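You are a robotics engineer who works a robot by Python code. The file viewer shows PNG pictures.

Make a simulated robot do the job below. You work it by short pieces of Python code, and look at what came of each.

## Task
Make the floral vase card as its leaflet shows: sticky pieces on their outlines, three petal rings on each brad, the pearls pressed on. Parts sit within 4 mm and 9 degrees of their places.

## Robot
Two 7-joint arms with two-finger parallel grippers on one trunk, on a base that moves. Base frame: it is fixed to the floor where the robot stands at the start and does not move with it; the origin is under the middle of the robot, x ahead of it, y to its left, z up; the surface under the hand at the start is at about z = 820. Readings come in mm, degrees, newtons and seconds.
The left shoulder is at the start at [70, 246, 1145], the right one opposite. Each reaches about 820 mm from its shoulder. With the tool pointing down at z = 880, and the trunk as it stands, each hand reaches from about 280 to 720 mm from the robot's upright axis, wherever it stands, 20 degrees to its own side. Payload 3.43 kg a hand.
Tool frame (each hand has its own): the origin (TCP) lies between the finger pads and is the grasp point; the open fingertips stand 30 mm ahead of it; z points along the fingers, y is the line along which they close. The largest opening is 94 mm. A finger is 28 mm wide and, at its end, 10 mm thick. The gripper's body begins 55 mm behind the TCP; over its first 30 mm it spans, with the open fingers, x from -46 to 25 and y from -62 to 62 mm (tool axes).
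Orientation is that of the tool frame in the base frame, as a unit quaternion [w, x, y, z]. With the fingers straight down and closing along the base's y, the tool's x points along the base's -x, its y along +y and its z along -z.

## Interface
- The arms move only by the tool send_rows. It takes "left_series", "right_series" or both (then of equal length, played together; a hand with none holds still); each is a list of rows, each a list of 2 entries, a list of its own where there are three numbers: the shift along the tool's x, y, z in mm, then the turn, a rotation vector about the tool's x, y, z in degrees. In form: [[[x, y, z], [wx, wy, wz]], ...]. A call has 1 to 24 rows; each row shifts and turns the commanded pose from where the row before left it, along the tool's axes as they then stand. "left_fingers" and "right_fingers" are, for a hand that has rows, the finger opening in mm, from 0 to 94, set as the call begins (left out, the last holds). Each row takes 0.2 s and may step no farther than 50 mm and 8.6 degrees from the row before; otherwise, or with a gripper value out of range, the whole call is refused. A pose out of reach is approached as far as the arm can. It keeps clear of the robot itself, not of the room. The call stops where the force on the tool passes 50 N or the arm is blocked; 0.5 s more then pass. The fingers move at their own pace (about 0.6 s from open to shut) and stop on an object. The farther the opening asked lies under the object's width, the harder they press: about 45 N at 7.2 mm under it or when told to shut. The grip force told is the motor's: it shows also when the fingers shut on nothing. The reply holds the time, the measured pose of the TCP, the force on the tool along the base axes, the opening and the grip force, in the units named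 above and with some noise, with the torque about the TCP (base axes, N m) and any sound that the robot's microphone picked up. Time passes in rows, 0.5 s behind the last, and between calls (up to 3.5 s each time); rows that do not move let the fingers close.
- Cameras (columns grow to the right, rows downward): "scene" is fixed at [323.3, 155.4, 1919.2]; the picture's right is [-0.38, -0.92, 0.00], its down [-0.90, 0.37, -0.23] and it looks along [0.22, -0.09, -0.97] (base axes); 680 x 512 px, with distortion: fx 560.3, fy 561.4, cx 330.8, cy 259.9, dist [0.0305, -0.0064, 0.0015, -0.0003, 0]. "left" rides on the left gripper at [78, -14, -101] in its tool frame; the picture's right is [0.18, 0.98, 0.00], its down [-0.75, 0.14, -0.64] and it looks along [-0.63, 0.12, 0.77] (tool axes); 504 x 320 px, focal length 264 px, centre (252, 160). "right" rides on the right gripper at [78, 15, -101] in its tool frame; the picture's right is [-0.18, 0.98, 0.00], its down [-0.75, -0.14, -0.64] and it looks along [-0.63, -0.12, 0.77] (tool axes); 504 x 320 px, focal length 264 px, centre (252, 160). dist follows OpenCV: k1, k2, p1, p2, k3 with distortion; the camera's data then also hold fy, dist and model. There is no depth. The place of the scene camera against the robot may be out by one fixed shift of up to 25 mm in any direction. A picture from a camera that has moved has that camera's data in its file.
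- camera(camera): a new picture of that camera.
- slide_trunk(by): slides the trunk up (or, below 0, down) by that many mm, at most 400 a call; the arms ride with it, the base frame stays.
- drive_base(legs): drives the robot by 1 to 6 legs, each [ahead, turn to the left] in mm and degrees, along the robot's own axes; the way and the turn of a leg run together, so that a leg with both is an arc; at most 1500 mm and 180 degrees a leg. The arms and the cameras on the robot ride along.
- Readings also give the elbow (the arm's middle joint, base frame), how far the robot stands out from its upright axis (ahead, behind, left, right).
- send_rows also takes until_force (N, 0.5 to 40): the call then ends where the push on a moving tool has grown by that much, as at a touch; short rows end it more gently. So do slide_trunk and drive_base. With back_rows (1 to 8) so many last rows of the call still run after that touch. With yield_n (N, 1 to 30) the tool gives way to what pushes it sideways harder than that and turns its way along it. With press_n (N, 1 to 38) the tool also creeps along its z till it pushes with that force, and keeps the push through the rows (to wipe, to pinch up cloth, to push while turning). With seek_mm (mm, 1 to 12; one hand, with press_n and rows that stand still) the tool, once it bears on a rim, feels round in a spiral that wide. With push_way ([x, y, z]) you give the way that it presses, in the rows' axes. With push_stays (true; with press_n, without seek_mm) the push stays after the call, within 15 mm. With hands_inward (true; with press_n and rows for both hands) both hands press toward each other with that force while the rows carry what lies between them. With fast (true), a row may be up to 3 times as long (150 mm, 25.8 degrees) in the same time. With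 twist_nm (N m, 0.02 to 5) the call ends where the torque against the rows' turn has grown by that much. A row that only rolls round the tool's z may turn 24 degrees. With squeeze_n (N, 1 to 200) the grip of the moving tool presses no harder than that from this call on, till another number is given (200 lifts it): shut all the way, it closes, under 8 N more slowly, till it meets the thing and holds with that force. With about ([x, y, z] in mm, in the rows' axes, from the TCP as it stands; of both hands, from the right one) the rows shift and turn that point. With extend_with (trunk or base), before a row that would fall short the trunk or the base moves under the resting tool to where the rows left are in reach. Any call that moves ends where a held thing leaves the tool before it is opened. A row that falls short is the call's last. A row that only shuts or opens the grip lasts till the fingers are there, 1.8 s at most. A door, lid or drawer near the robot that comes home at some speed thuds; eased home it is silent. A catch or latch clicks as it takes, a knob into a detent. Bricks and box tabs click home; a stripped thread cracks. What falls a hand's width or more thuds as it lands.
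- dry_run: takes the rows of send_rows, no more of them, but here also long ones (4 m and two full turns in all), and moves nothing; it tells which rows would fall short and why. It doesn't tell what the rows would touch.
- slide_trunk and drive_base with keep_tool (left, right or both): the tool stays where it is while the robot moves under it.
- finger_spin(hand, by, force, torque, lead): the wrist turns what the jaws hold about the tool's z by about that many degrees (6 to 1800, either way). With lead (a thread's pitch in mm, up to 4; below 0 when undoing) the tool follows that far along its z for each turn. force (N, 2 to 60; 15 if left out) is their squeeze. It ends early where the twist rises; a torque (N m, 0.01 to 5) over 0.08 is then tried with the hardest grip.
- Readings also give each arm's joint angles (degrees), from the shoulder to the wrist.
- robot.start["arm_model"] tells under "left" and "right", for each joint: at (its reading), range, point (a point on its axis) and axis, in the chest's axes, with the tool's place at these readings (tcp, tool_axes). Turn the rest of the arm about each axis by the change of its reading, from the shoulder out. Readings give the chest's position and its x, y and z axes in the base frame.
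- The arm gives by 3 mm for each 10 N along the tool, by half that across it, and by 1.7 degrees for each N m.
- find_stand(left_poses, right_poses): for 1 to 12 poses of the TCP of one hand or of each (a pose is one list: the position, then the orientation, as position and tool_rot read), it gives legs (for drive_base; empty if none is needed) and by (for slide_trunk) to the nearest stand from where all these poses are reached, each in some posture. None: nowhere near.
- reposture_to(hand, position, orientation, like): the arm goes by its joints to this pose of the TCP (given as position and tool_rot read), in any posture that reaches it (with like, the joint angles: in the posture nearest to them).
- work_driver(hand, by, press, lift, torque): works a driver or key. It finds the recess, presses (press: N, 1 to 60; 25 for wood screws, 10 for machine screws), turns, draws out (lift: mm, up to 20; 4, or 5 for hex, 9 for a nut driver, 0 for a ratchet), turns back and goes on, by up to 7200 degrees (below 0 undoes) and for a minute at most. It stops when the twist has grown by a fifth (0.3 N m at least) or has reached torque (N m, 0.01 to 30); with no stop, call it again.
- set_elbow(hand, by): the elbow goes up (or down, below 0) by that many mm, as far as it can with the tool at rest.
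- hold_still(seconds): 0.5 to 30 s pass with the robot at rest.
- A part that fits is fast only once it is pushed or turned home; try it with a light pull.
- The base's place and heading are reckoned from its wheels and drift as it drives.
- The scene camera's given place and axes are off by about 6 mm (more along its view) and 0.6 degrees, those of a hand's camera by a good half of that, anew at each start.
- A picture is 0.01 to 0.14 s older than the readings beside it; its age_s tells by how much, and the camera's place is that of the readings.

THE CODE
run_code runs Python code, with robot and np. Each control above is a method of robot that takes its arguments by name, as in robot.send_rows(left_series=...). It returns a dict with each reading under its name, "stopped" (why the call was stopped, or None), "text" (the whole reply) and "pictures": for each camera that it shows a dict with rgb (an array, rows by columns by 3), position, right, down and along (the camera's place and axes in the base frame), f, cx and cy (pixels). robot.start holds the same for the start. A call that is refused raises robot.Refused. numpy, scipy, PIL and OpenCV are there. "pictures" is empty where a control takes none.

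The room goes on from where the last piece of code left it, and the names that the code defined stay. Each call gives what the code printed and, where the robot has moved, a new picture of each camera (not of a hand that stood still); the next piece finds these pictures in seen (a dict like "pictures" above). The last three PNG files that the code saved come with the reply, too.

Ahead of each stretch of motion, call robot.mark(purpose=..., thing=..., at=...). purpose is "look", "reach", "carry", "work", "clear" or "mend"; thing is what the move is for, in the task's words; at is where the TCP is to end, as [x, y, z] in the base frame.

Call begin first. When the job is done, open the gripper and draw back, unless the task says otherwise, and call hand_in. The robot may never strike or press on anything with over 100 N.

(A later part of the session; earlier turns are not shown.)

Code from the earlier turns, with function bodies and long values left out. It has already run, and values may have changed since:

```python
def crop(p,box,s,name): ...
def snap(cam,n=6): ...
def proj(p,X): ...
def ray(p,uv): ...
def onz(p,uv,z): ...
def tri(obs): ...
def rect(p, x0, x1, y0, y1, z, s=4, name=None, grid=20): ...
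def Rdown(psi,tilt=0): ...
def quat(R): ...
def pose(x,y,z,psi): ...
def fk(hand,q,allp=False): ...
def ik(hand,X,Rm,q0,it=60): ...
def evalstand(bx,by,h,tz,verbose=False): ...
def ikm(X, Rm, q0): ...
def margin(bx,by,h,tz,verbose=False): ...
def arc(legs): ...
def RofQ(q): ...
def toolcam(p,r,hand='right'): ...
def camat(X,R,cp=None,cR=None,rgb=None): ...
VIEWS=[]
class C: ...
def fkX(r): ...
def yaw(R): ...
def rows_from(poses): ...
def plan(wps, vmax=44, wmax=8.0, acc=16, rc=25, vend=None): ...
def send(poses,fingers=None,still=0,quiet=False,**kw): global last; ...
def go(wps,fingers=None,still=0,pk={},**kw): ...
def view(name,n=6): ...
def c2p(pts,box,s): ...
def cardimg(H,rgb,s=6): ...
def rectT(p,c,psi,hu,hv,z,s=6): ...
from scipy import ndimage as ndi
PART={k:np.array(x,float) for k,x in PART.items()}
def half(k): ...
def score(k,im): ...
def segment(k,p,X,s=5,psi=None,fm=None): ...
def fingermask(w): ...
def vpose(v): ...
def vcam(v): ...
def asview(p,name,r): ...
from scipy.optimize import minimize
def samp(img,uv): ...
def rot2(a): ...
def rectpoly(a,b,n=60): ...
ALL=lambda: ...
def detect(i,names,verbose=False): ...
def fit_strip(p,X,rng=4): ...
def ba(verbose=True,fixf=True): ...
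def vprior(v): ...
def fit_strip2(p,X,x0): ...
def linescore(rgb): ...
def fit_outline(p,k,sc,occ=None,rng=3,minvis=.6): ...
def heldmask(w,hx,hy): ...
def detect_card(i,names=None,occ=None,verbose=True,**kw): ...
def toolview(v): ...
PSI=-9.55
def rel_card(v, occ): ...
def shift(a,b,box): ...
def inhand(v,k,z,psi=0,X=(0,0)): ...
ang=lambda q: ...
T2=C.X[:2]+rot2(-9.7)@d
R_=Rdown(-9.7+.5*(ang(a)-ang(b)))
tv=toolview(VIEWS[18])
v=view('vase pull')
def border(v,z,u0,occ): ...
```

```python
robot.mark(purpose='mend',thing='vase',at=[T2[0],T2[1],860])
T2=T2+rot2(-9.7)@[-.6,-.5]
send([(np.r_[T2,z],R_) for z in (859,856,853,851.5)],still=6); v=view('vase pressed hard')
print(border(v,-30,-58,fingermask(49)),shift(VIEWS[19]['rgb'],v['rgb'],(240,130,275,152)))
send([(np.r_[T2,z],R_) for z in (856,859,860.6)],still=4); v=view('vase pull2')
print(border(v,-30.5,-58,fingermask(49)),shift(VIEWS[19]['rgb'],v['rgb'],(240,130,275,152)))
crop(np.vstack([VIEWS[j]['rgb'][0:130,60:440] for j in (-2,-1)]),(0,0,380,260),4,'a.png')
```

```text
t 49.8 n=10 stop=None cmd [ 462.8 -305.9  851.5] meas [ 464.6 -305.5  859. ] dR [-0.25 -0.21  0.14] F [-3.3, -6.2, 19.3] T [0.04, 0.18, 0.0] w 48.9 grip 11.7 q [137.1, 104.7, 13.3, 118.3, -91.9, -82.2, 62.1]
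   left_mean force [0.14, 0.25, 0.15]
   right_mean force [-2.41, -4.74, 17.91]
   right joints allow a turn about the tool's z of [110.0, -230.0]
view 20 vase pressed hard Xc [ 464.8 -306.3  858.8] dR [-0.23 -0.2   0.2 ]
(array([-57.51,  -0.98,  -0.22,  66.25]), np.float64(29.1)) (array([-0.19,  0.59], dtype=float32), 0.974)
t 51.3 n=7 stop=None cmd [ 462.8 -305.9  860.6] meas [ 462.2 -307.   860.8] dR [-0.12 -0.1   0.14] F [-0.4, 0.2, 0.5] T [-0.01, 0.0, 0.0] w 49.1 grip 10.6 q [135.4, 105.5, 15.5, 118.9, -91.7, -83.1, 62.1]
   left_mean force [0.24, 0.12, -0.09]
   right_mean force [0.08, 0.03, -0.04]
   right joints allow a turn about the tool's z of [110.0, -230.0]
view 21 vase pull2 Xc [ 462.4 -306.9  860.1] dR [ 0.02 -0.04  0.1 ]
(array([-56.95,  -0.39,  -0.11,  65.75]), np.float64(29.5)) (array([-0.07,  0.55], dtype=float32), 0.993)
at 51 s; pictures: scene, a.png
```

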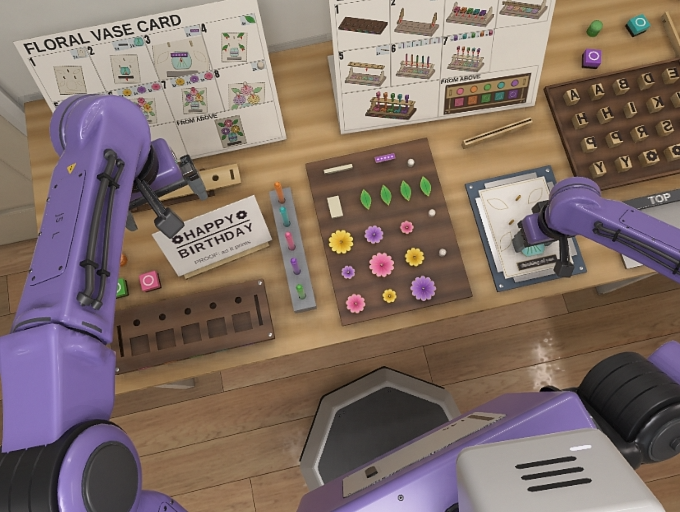

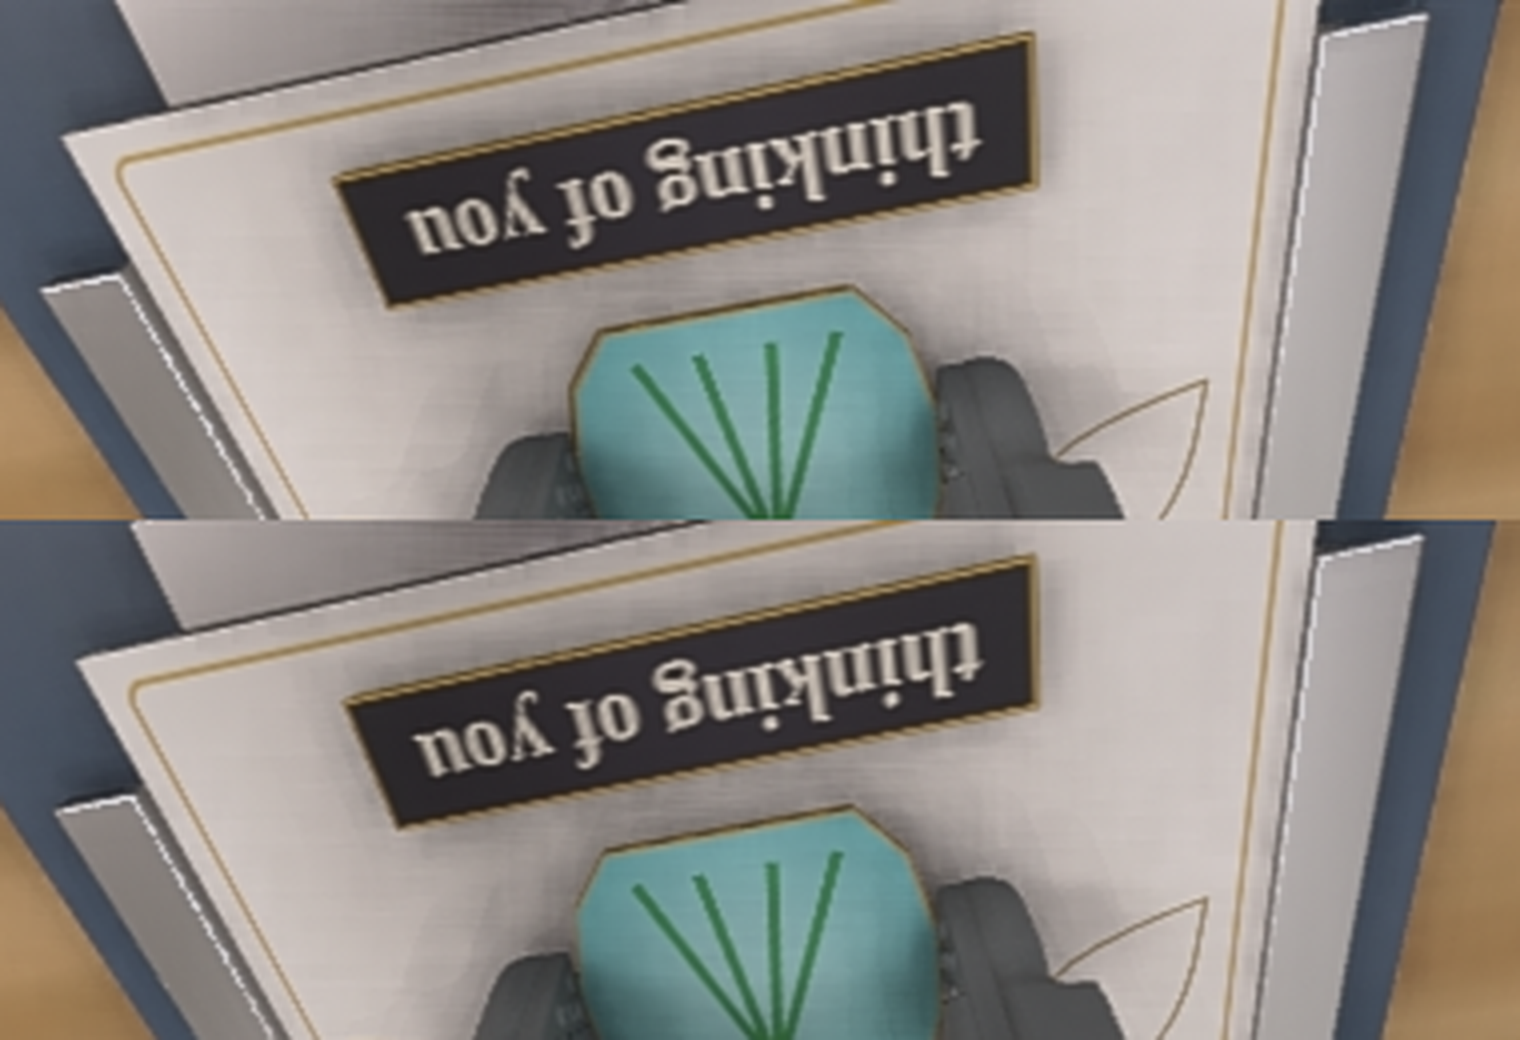

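```python
send([(np.r_[T2,z],R_) for z in (859.0,)],quiet=True)
send([(np.r_[T2,z],R_) for z in (859.0,862,866)],fingers=58,squeeze_n=200); v=view('vase released')
robot.mark(purpose='work',thing='vase',at=[T2[0],T2[1],862])
send([(np.r_[T2,z],R_) for z in (866,865,862,859,856,854.5)],fingers=16,still=4); v=view('vase finger press')
print(border(v,-32.6,-58,fingermask(16)))
crop(np.vstack([VIEWS[j]['rgb'][0:170,60:440] for j in (-2,-1)]),(0,0,380,340),3.6,'a.png')
```

```text
t 53.1 n=3 stop=None cmd [ 462.8 -305.9  866. ] meas [ 462.3 -306.4  866.8] dR [-0.12 -0.1   0.14] F [0.1, -0.5, -0.2] T [0.03, 0.02, 0.02] w 58.1 grip 0.0 q [134.1, 106.2, 17.8, 119.7, -91.0, -84.5, 62.4]
   right joints allow a turn about the tool's z of [110.0, -230.0]
view 22 vase released Xc [ 462.7 -306.6  866.4] dR [ 0.07 -0.02  0.22]
t 55.5 n=10 stop=None cmd [ 462.8 -305.9  854.5] meas [ 462.7 -307.1  861.3] dR [-0.24 -0.09  0.14] F [-5.0, -3.7, 18.4] T [-0.11, 0.17, -0.03] w 16.1 grip 0.1 q [135.4, 104.3, 15.1, 118.6, -91.5, -82.3, 62.2]
   left_mean force [-0.08, -0.02, 0.14]
   right_mean force [-4.48, -3.63, 18.56]
   right joints allow a turn about the tool's z of [110.0, -230.0]
view 23 vase finger press Xc [ 463.6 -306.4  860.7] dR [-0.25 -0.15  0.15]
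(array([-5.665e+01,  1.000e-02, -1.700e-01,  6.611e+01]), np.float64(27.6))
at 56 s; pictures: scene, right, a.png
```

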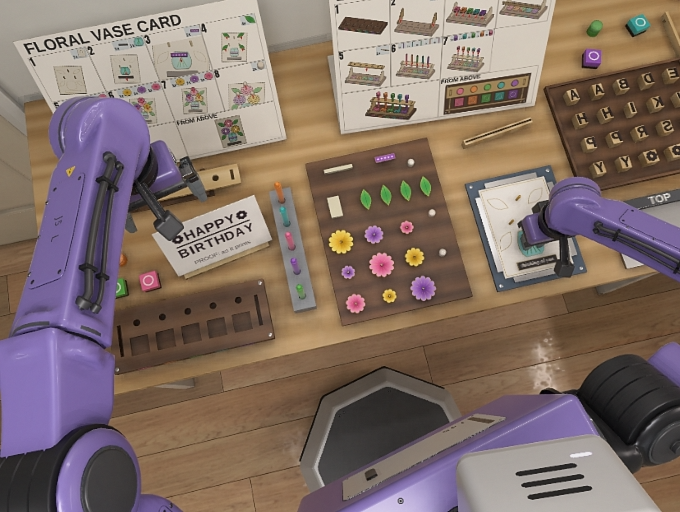

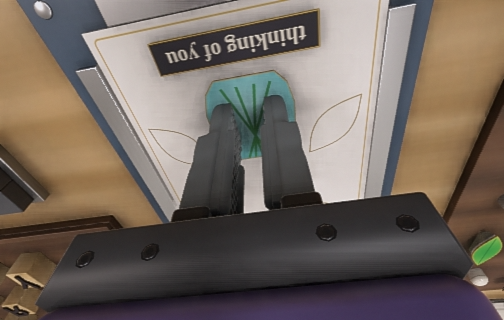

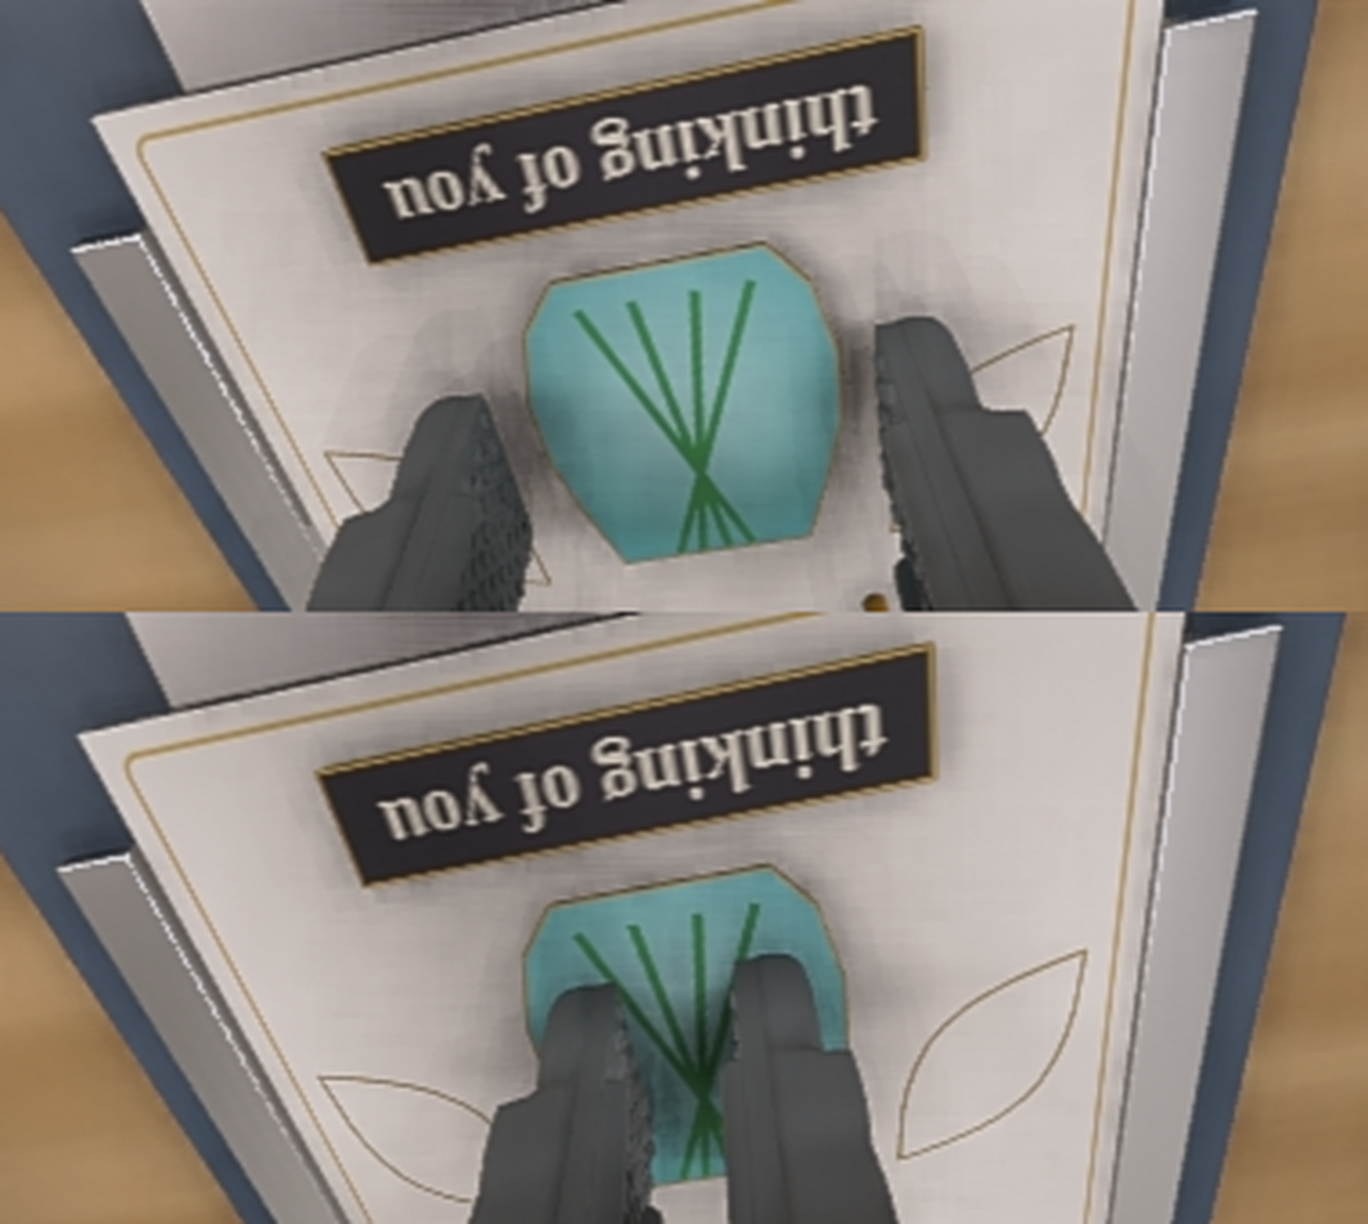

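```python
send([(np.r_[T2,z],R_) for z in (861,868)],quiet=True)
robot.mark(purpose='look',thing='greeting strip',at=[423.1,-300.7,860])
go([(423.1,-300.7,868,-9.65),(423.1,-300.7,859.9,-9.65)],fingers=88,pk=dict(rc=6,acc=8,vmax=20,wmax=4)); v0=view('strip regrip')
send([],fingers=0,still=1,squeeze_n=10); v1=view('strip regrip closed')
R_=Rdown(-9.65)
send([(np.array([423.1,-300.7,861.7]),R_)],still=4); v2=view('strip test pull')
for v in (v0,v1,v2): print(border(v,-30.5,-16.5,fingermask(v['w'])),shift(v1['rgb'],v['rgb'],(225,112,275,126)),shift(v1['rgb'],v['rgb'],(75,75,115,110)),shift(v1['rgb'],v['rgb'],(225,150,285,190)))
crop(np.vstack([v['rgb'][10:180,60:440] for v in (v1,v2)]),(0,0,380,340),3.6,'a.png')
```

```text
t 58.1 n=5 stop=None cmd [ 423.1 -300.7  859.9] meas [ 423.1 -299.3  859.1] dR [-0.01 -0.11  0.25] F [-0.4, 0.4, -0.3] T [-0.01, 0.01, 0.02] w 88.2 grip 0.1 q [125.3, 116.1, 25.4, 126.0, -95.8, -88.6, 61.8]
   right joints allow a turn about the tool's z of [110.0, -230.0]
view 24 strip regrip Xc [ 421.9 -300.9  858.9] dR [ 0.03 -0.01  0.1 ]
t 59.0 n=1 stop=None cmd [ 423.1 -300.7  859.9] meas [ 423.3 -299.4  859. ] dR [-0.01 -0.11  0.25] F [-0.4, 0.3, 0.0] T [-0.01, 0.03, 0.0] w 79.6 grip 11.4 q [125.3, 116.0, 25.4, 126.0, -95.8, -88.6, 61.7]
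   left_mean force [-0.02, -0.25, -0.14]
   right_mean force [0.2, 0.08, 0.22]
   right joints allow a turn about the tool's z of [110.0, -230.0]
view 25 strip regrip closed Xc [ 422.2 -301.   858.8] dR [0.05 0.01 0.1 ]
t 60.1 n=5 stop=None cmd [ 423.1 -300.7  861.7] meas [ 423.7 -301.   861.2] dR [-0.01 -0.11  0.25] F [0.3, -0.8, 0.1] T [0.0, -0.04, 0.0] w 78.9 grip 11.1 q [125.0, 116.1, 25.9, 126.2, -95.5, -88.9, 61.8]
   left_mean force [0.28, -0.09, -0.17]
   right_mean force [-0.1, -0.44, 0.17]
   right joints allow a turn about the tool's z of [110.0, -230.0]
view 26 strip test pull Xc [ 424.5 -300.6  862.2] dR [ 0.   -0.04  0.2 ]
(array([-16.17,   0.85,  -0.12,  66.08]), np.float64(28.6)) (array([0.47, 0.01], dtype=float32), 0.986) (array([0.16, 0.34], dtype=float32), 0.958) (array([ 0.32, -0.07], dtype=float32), 0.959)
(array([-1.624e+01,  5.900e-01, -3.000e-02,  6.614e+01]), np.float64(29.3)) (array([-0., -0.], dtype=float32), 1.0) (array([-0., -0.], dtype=float32), 1.0) (array([0., 0.], dtype=float32), 1.0)
(array([-1.712e+01,  7.700e-01,  1.000e-02,  6.523e+01]), np.float64(29.6)) (array([0., 0.], dtype=float32), 1.0) (array([ 1.65, -1.55], dtype=float32), 0.985) (array([-0.13, -2.01], dtype=float32), 0.991)
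at 60 s; pictures: scene, right, a.png
```

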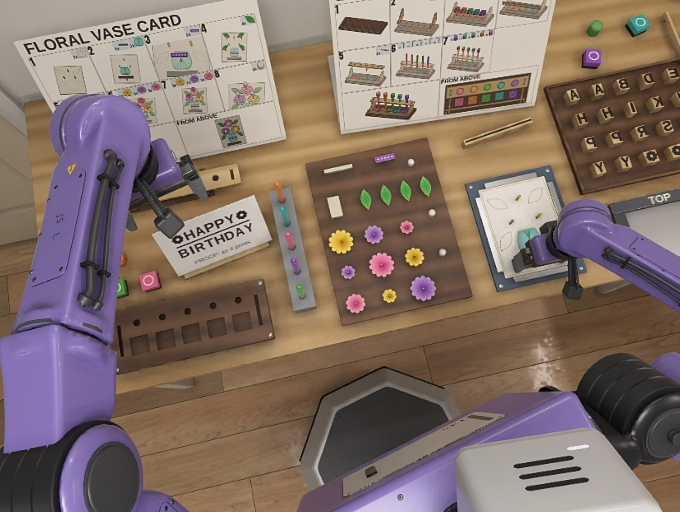

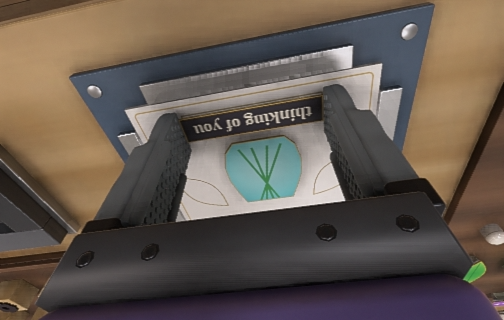

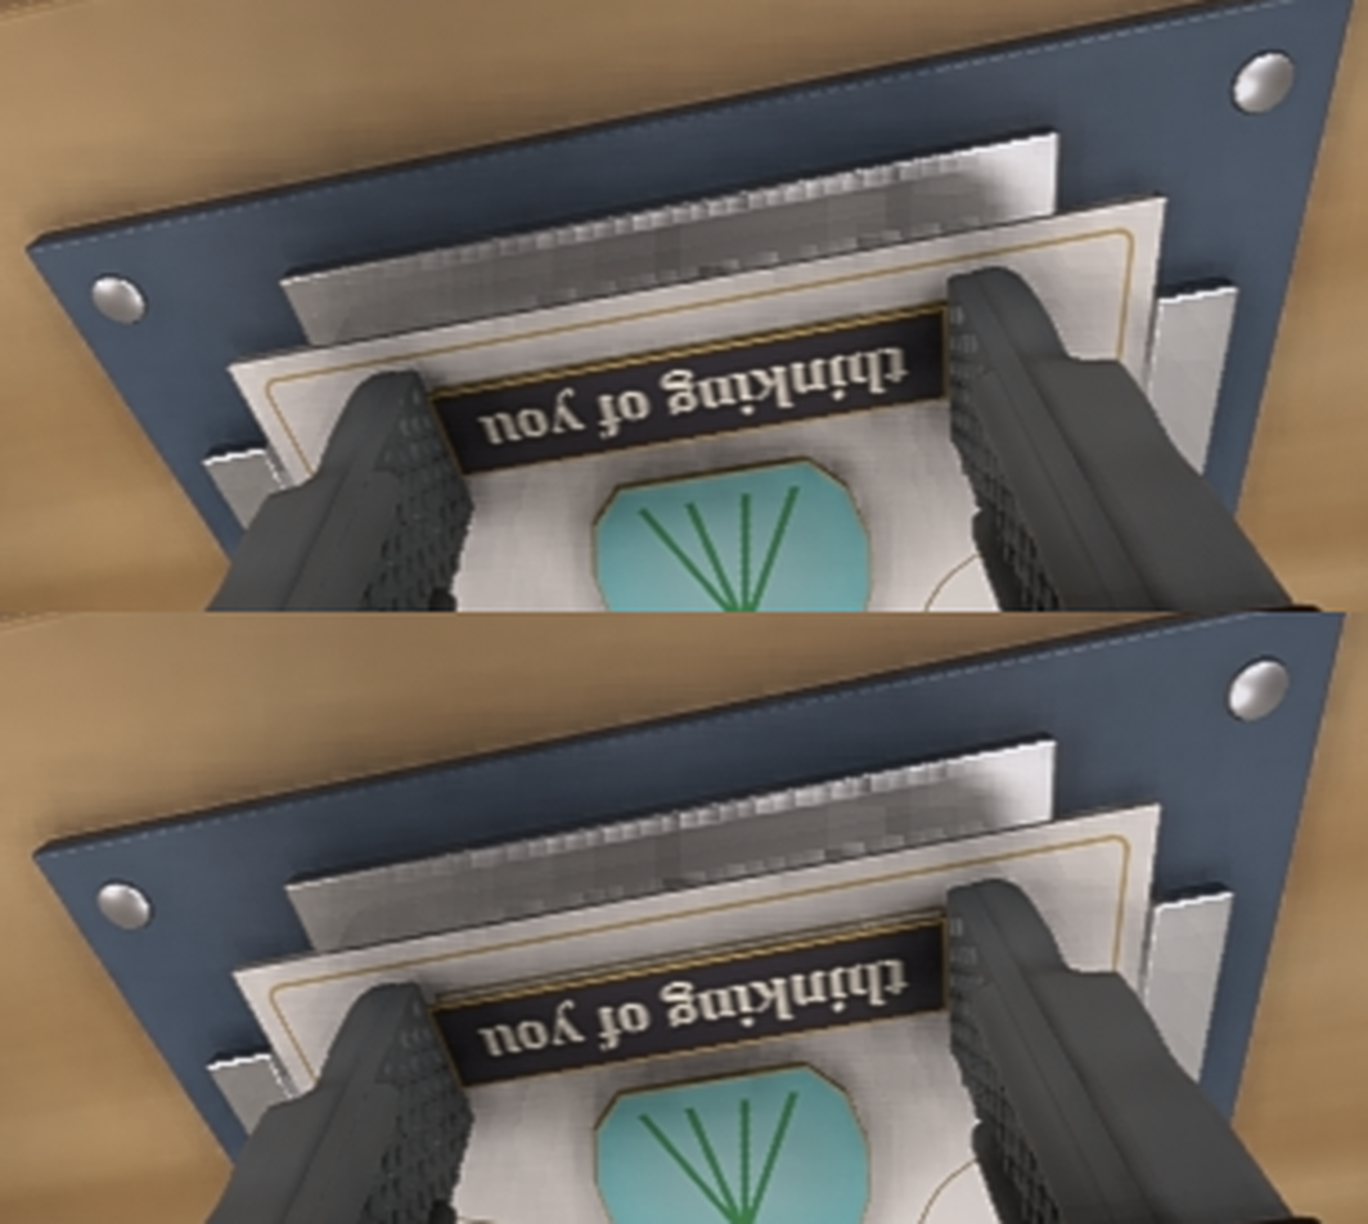

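```python
robot.mark(purpose='mend',thing='greeting strip',at=[423.1,-300.7,860])
P0=np.array([423.0,-300.5])
send([(np.r_[P0,859.7],R_)],quiet=True)
send([(np.r_[P0,z],R_) for z in (859.7,862,866)],fingers=87,squeeze_n=200)
robot.mark(purpose='work',thing='greeting strip',at=[421,-300.2,862])
P0=np.array([420.8,-300.2])
send([(np.r_[P0,z],R_) for z in (866,865.5,862,858,854.5,852.5)],fingers=30,still=4); v=view('strip pressed 2')
print(border(v,-32.6,-14.5,fingermask(30)))
robot.mark(purpose='clear',thing='greeting strip',at=[430,-294,905])
go([(P0[0],P0[1],880,-9.65),(430,-294,905,-9.6)]); v=view('strip vase done')
X=PART['band']
robot.mark(purpose='reach',thing='band',at=[X[0],X[1],866.5])
go([(X[0]-20,X[1]-12,908,-9.5),(X[0],X[1],888,-9.5)],fingers=56); v=view('over band'); i=len(VIEWS)-1
detect(i,['band','pearl3','leaf2','leaf3','leaf4'],True); pr=ba(False); print(PART['band'],VIEWS[i]['X'])
crop(VIEWS[-2]['rgb'],(100,20,400,200),5,'a.png')
crop(v['rgb'],(100,20,400,200),5,'b.png')
```

```text
t 62.0 n=3 stop=None cmd [ 423.  -300.5  866. ] meas [ 424.1 -300.9  865.6] dR [ 0.1  -0.12  0.25] F [0.5, 0.6, -0.3] T [0.0, -0.01, -0.01] w 87.3 grip 0.0 q [124.5, 116.2, 27.0, 126.8, -94.8, -89.6, 62.1]
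   right joints allow a turn about the tool's z of [110.0, -230.0]
t 64.0 n=10 stop=None cmd [ 420.8 -300.2  852.5] meas [ 421.9 -299.7  861.4] dR [-0.27 -0.44  0.25] F [-3.1, -2.5, 25.0] T [-0.07, 0.13, -0.07] w 30.0 grip 0.1 q [124.5, 115.6, 25.9, 126.2, -95.9, -88.1, 61.9]
   left_mean force [0.04, -0.26, 0.14]
   right_mean force [-3.03, -3.41, 23.88]
   right joints allow a turn about the tool's z of [110.0, -230.0]
view 27 strip pressed 2 Xc [ 421.7 -300.5  860.9] dR [-0.23 -0.17  0.08]
(array([-14.02,   0.41,  -0.18,  66.13]), np.float64(25.2))
t 65.3 n=4 stop=None cmd [ 430. -294.  905.] meas [ 431.4 -293.3  904.7] dR [0.24 0.09 0.08] F [0.3, 0.2, 0.9] T [0.01, 0.02, 0.0] w 30.0 grip 0.0 q [122.7, 115.2, 34.4, 130.6, -87.8, -96.2, 66.2]
   right joints allow a turn about the tool's z of [100.0, -230.0]
view 28 strip vase done Xc [ 430.8 -293.2  905.1] dR [ 0.18 -0.    0.03]
t 67.9 n=11 stop=None cmd [ 739.6 -108.5  888. ] meas [ 740.5 -108.3  889. ] dR [ 0.25  0.21 -0.14] F [-0.1, 0.1, 0.8] T [-0.01, -0.03, 0.0] w 55.8 grip 0.0 q [93.1, 23.4, 48.9, 57.8, -44.2, -69.4, 57.6]
   right joints allow a turn about the tool's z of [150.0, -240.0]
view 29 over band Xc [ 739.3 -108.9  887.1] dR [ 0.07  0.23 -0.15]
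29 band [ 739.5 -108.3  838.1] [-0.   0.3] [np.float64(529.2), np.float64(80.4), array([13.6, 42.2])]
29 pearl3 [ 710.6 -154.8  837. ] [-0.1  0.2] [np.float64(144.4), np.float64(-34.3), array([14., 13.])]
cal [ 0.75 -0.82  0.44  0.28  0.17  0.29 -0.09 -0.09  0.04] sd [0.42 0.35 0.52 0.11 0.1  0.08] scene [ 8.92 11.72  6.09  0.58 -0.31  0.14] odo [-2.89  0.79  0.09]
rms {-1: 0.06, 0: 0.08, 1: 0.05, 2: 0.06, 3: 0.05, 4: 0.04, 6: 0.09, 7: 0.12, 8: 0.17, 14: 0.02, 15: 0.01, 29: 0.03, 's': 0.05, 'f': 0.52}
[ 739.48885988 -108.40155581  838.1998177 ] [ 739.83227428 -108.7142014   888.05289202]
at 68 s; pictures: scene, right, a.png, b.png
```

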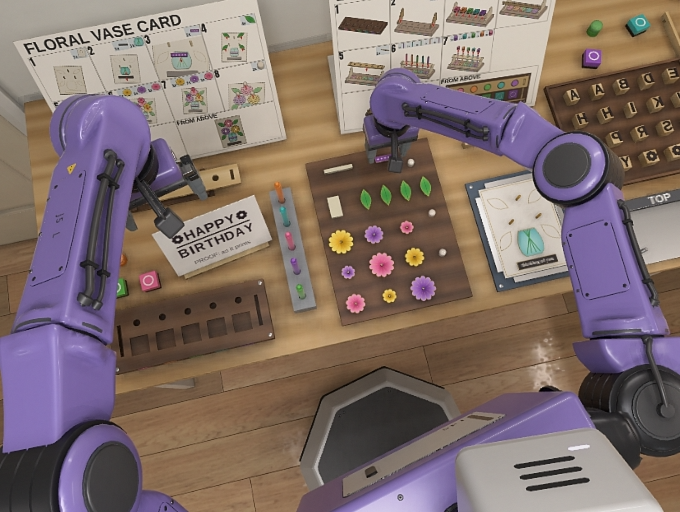

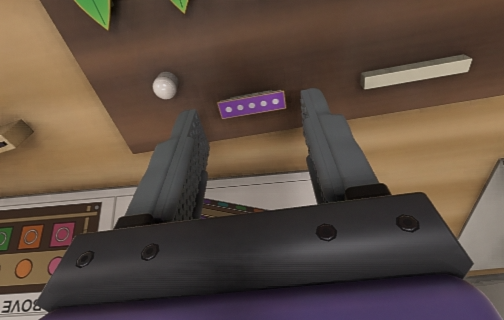

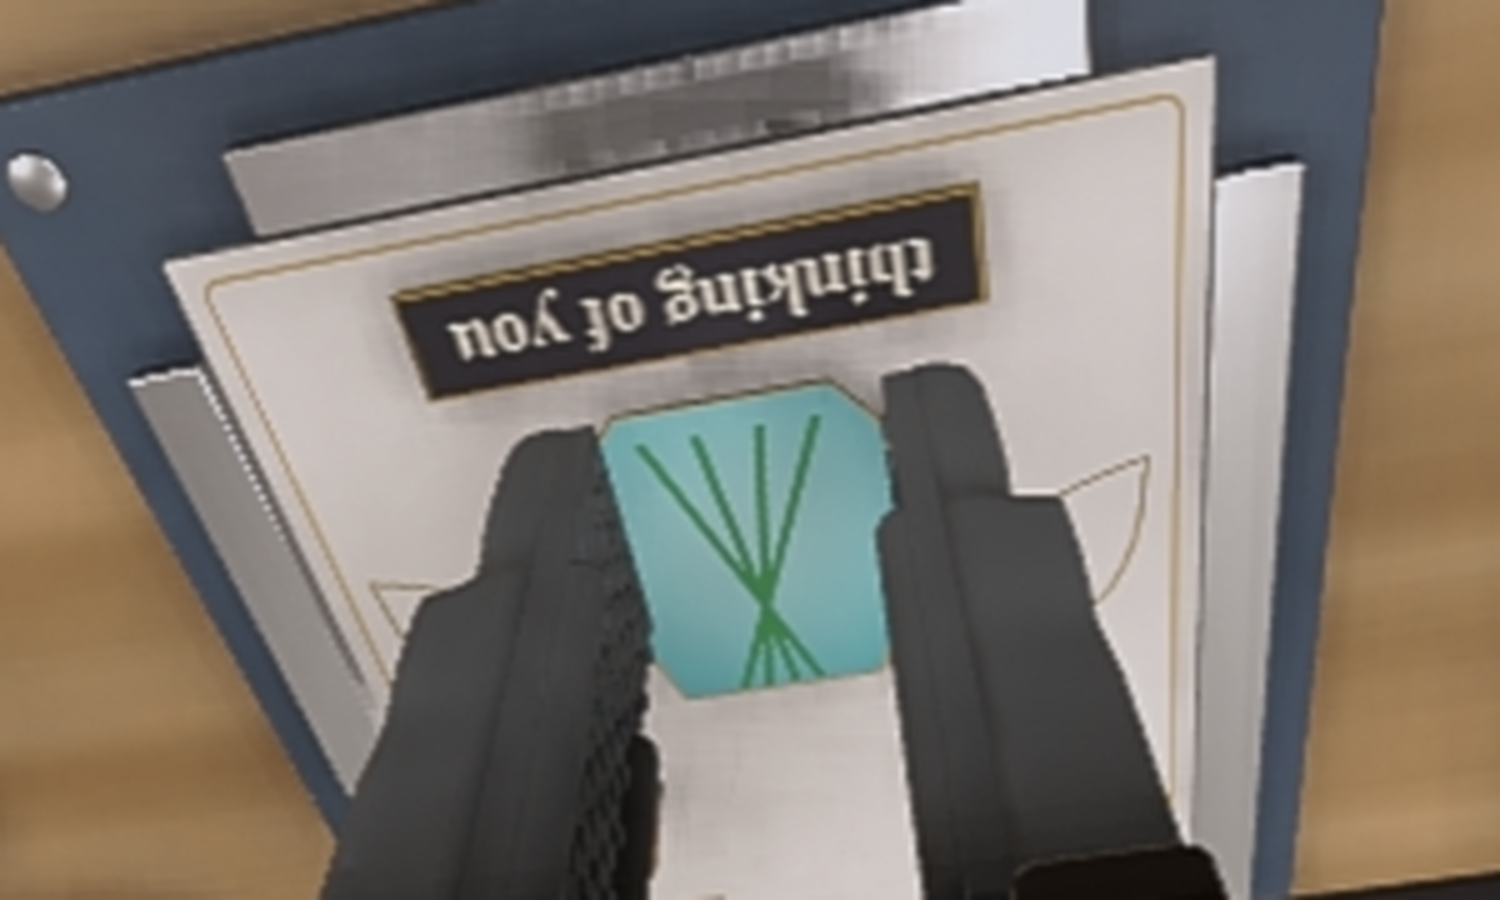

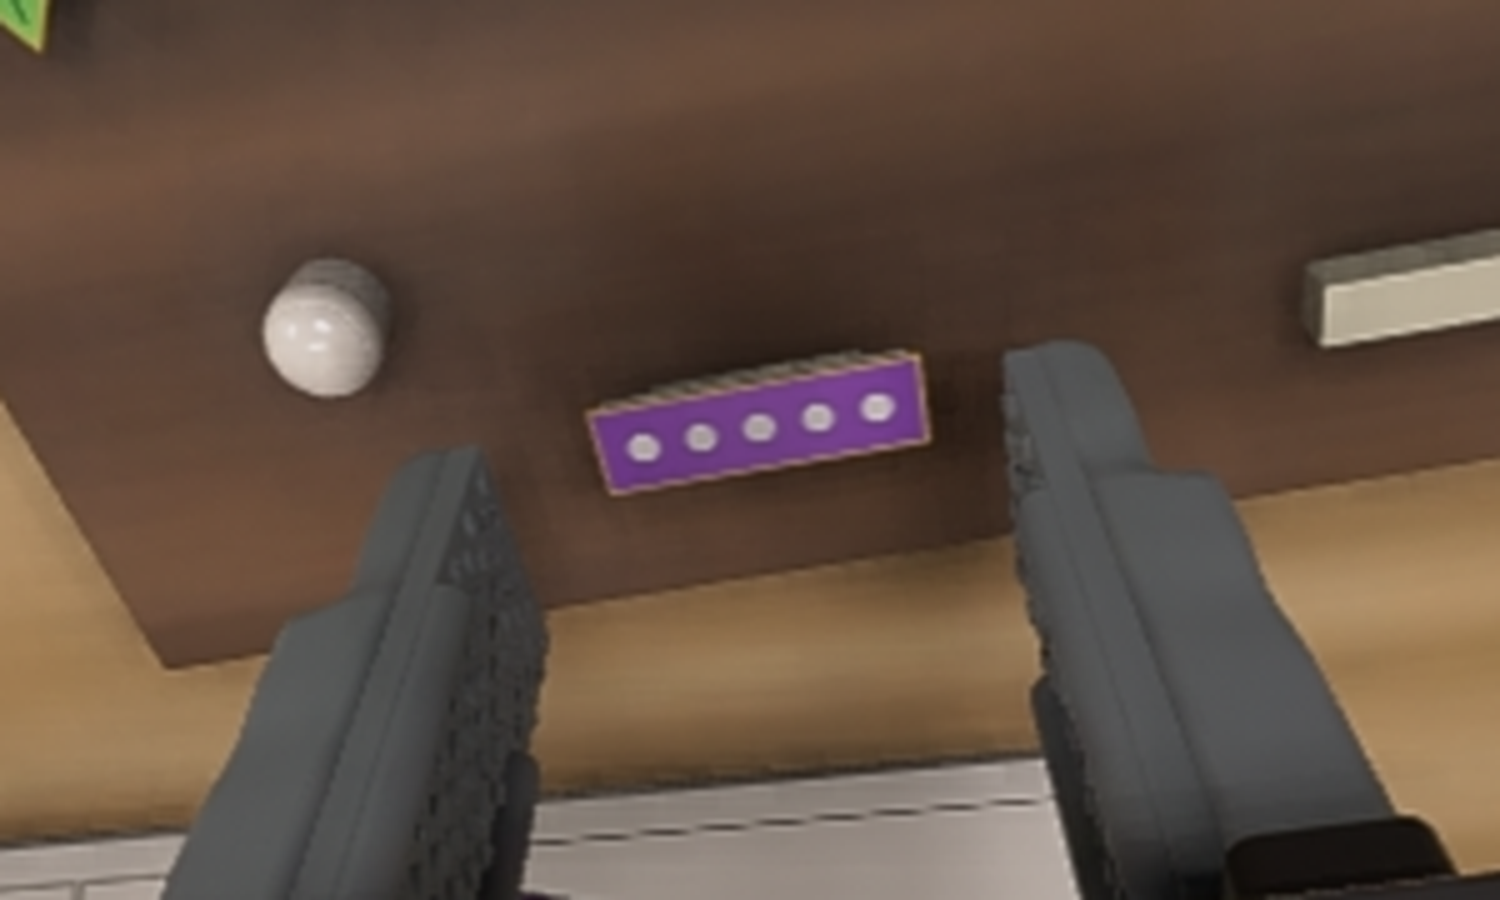

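```python
X=PART['band']
go([(X[0]-.3,X[1]+.3,866.0,-9.55)],pk=dict(acc=7)); v=view('at band'); i=len(VIEWS)-1
r=send([],fingers=0,still=1,squeeze_n=12); v=view('band held')
assert 38<r['right_gripper_width']<44
T=PART['o_vase'][:2]+rot2(PSI)@[-5.8,0]
robot.mark(purpose='carry',thing='band',at=[T[0],T[1],862.5])
go([(C.X[0],C.X[1],908,-9.6),(T[0]+15,T[1]+15,908,-9.7),(T[0],T[1],874,-9.7)],pk=dict(rc=22)); v=view('band low'); i=len(VIEWS)-1
crop(VIEWS[-2]['rgb'],(100,20,400,200),5,'a.png')
crop(v['rgb'],(100,20,400,200),5,'b.png')
print(border(v,-45,-52,fingermask(42)))
```

```text
t 69.1 n=4 stop=None cmd [ 739.2 -108.1  866. ] meas [ 739.1 -106.7  867.3] dR [ 0.25  0.21 -0.09] F [-0.5, 1.3, 0.8] T [-0.01, -0.01, 0.0] w 55.8 grip 0.1 q [90.3, 22.0, 48.5, 55.0, -44.4, -67.3, 56.0]
   right joints allow a turn about the tool's z of [150.0, -230.0]
view 30 at band Xc [ 738.4 -108.3  867.9] dR [ 0.1   0.13 -0.08]
t 70.8 n=1 stop=None cmd [ 739.2 -108.1  866. ] meas [ 738.9 -107.7  866. ] dR [ 0.25  0.21 -0.09] F [-0.5, -0.1, -0.6] T [-0.01, 0.04, 0.03] w 41.3 grip 9.7 q [90.2, 22.0, 48.4, 54.9, -44.3, -67.3, 55.9]
   left_mean force [0.04, -0.05, -0.25]
   right_mean force [-0.09, -0.13, 0.12]
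   right joints allow a turn about the tool's z of [150.0, -230.0]
view 31 band held Xc [ 739.1 -108.8  866.4] dR [0.13 0.1  0.05]
t 73.8 n=12 stop=None cmd [ 456.8 -306.1  874. ] meas [ 456.1 -305.7  875.3] dR [0.35 0.09 0.18] F [-0.6, 0.1, 0.6] T [0.02, -0.03, 0.0] w 41.3 grip 9.4 q [130.2, 108.3, 23.4, 121.8, -89.8, -87.5, 62.6]
   right joints allow a turn about the tool's z of [110.0, -230.0]
view 32 band low Xc [ 457.  -307.   874.7] dR [ 0.15 -0.02  0.19]
(array([-54.17,   0.27,  -0.08,  65.91]), np.float64(30.9))
at 74 s; pictures: scene, right, a.png, b.png
```

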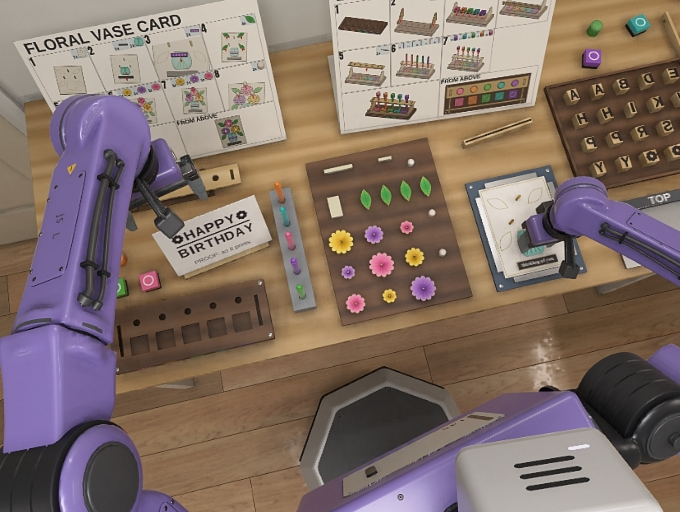

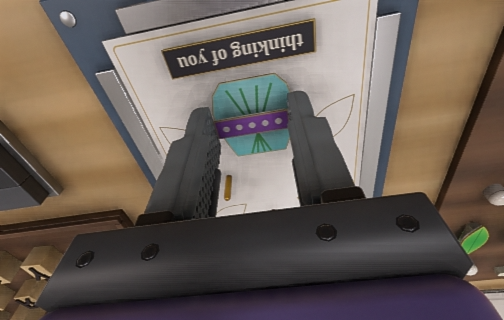

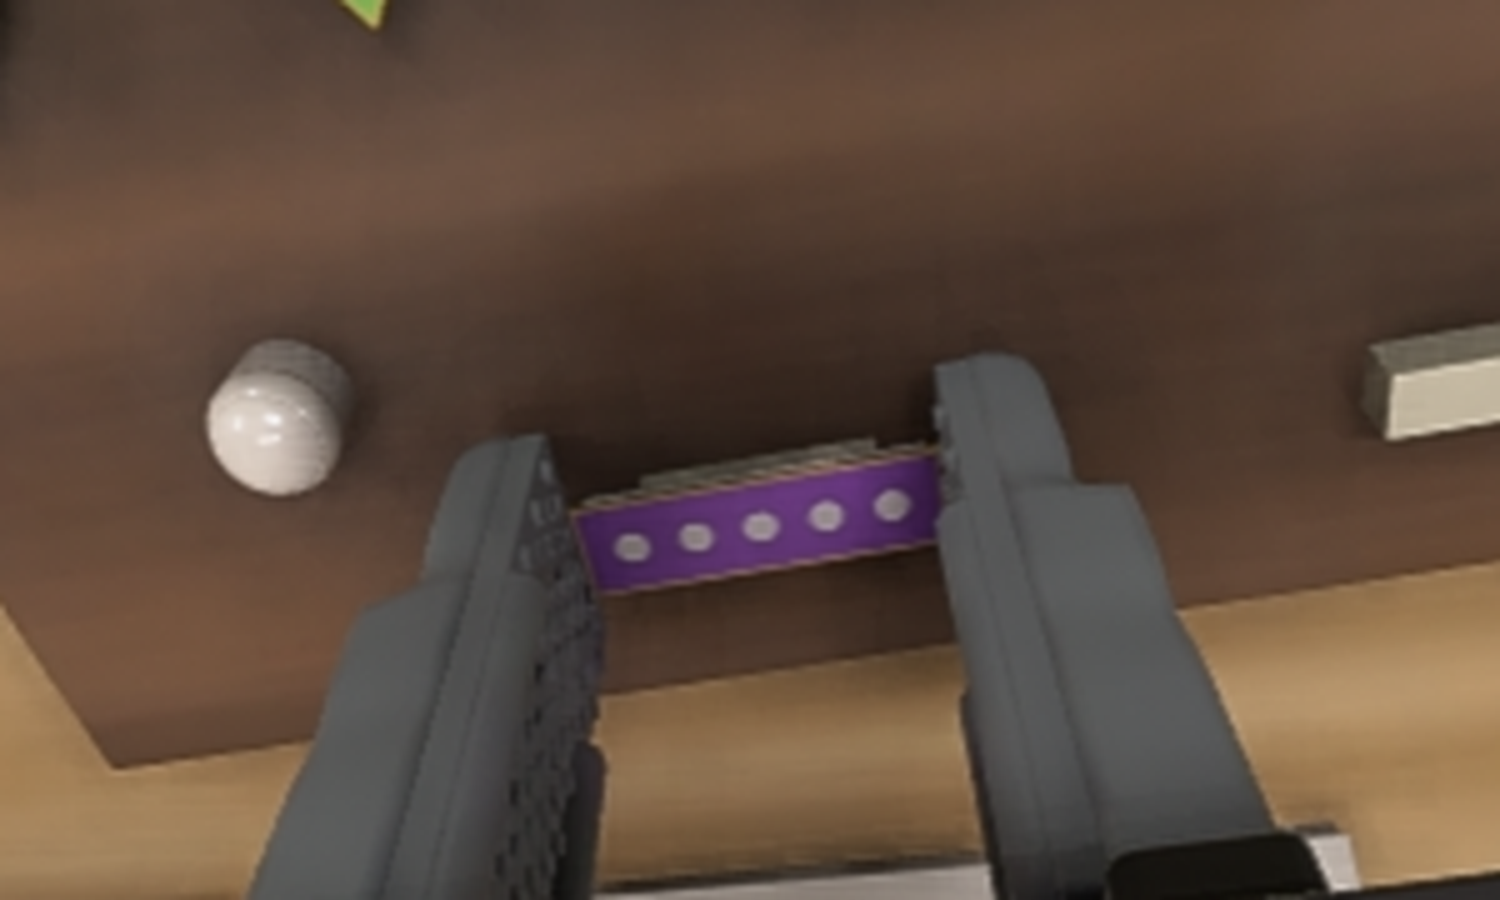

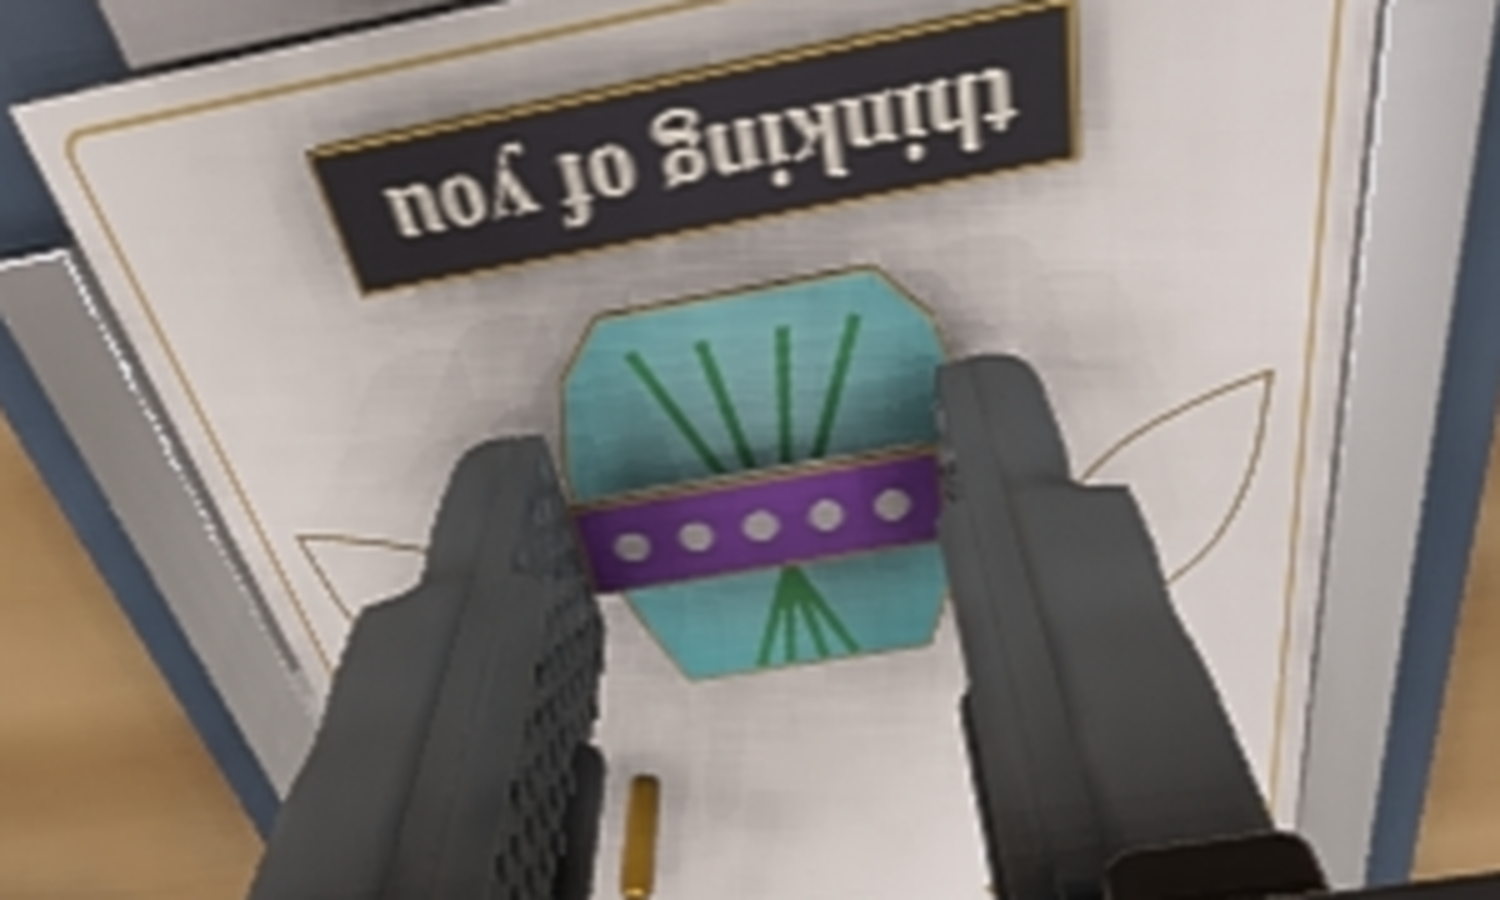

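```python
tv=toolview(v)
a=onz(tv,c2p([(597,319),(877,268),(693,680),(932,642)],(100,20),5),-42.3); b=onz(tv,c2p([(761,526),(632,547),(892,504)],(100,20),5),-27.7)
print(a.round(1),b.round(1),ang(a),ang(b[1:]))
d=a.mean(0)[:2]+[-6.1,0]-b[0,:2]; print(d)
T2=C.X[:2]+rot2(-9.7)@d; R_=Rdown(-9.7+(ang(a[:2])+ang(a[2:]))/2-ang(b[1:]))
def release_press(T,R,zc,w_open,w_press,thing,force=18,th=3.0,off=(0,0)):
    send([(np.r_[T,z],R) for z in (zc,zc+3,zc+th+4)],fingers=w_open,squeeze_n=200)
    Tp=T+np.array(off); robot.mark(purpose='work',thing=thing,at=[Tp[0],Tp[1],zc+th])
    zt=zc+th+.2
    send([(np.r_[Tp,z],R) for z in (zt+3.8,zt+3,zt,zt-force/5,zt-force/2.45)],fingers=w_press,still=3)
send([(np.r_[T2,z],R_) for z in (871,867,864,862.2)],still=2); v=view('band down')
crop(v['rgb'],(100,20,400,200),5,'a.png')
```

```text
[[-20.9 -14.7 -42.3]
 [-20.8  17.3 -42.3]
 [ 32.5 -15.4 -42.3]
 [ 32.2  17.9 -42.3]] [[  0.6   0.1 -27.7]
 [  0.6 -15.  -27.7]
 [  0.5  15.1 -27.7]] -0.1851581587121551 0.0569786726786412
[-0.97189012  1.17281683]
t 75.0 n=6 stop=None cmd [ 456.  -304.7  862.2] meas [ 456.2 -305.3  862.7] dR [ 0.25  0.21 -0.04] F [-0.2, 0.6, 0.4] T [0.01, -0.03, 0.03] w 41.3 grip 9.6 q [131.1, 106.7, 20.0, 120.6, -91.5, -84.1, 62.3]
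   left_mean force [-0.35, 0.02, -0.15]
   right_mean force [0.02, 0.31, 0.3]
   right joints allow a turn about the tool's z of [110.0, -230.0]
view 33 band down Xc [ 455.9 -305.   862. ] dR [ 0.07  0.04 -0.03]
at 75 s; pictures: scene, right, a.png
```

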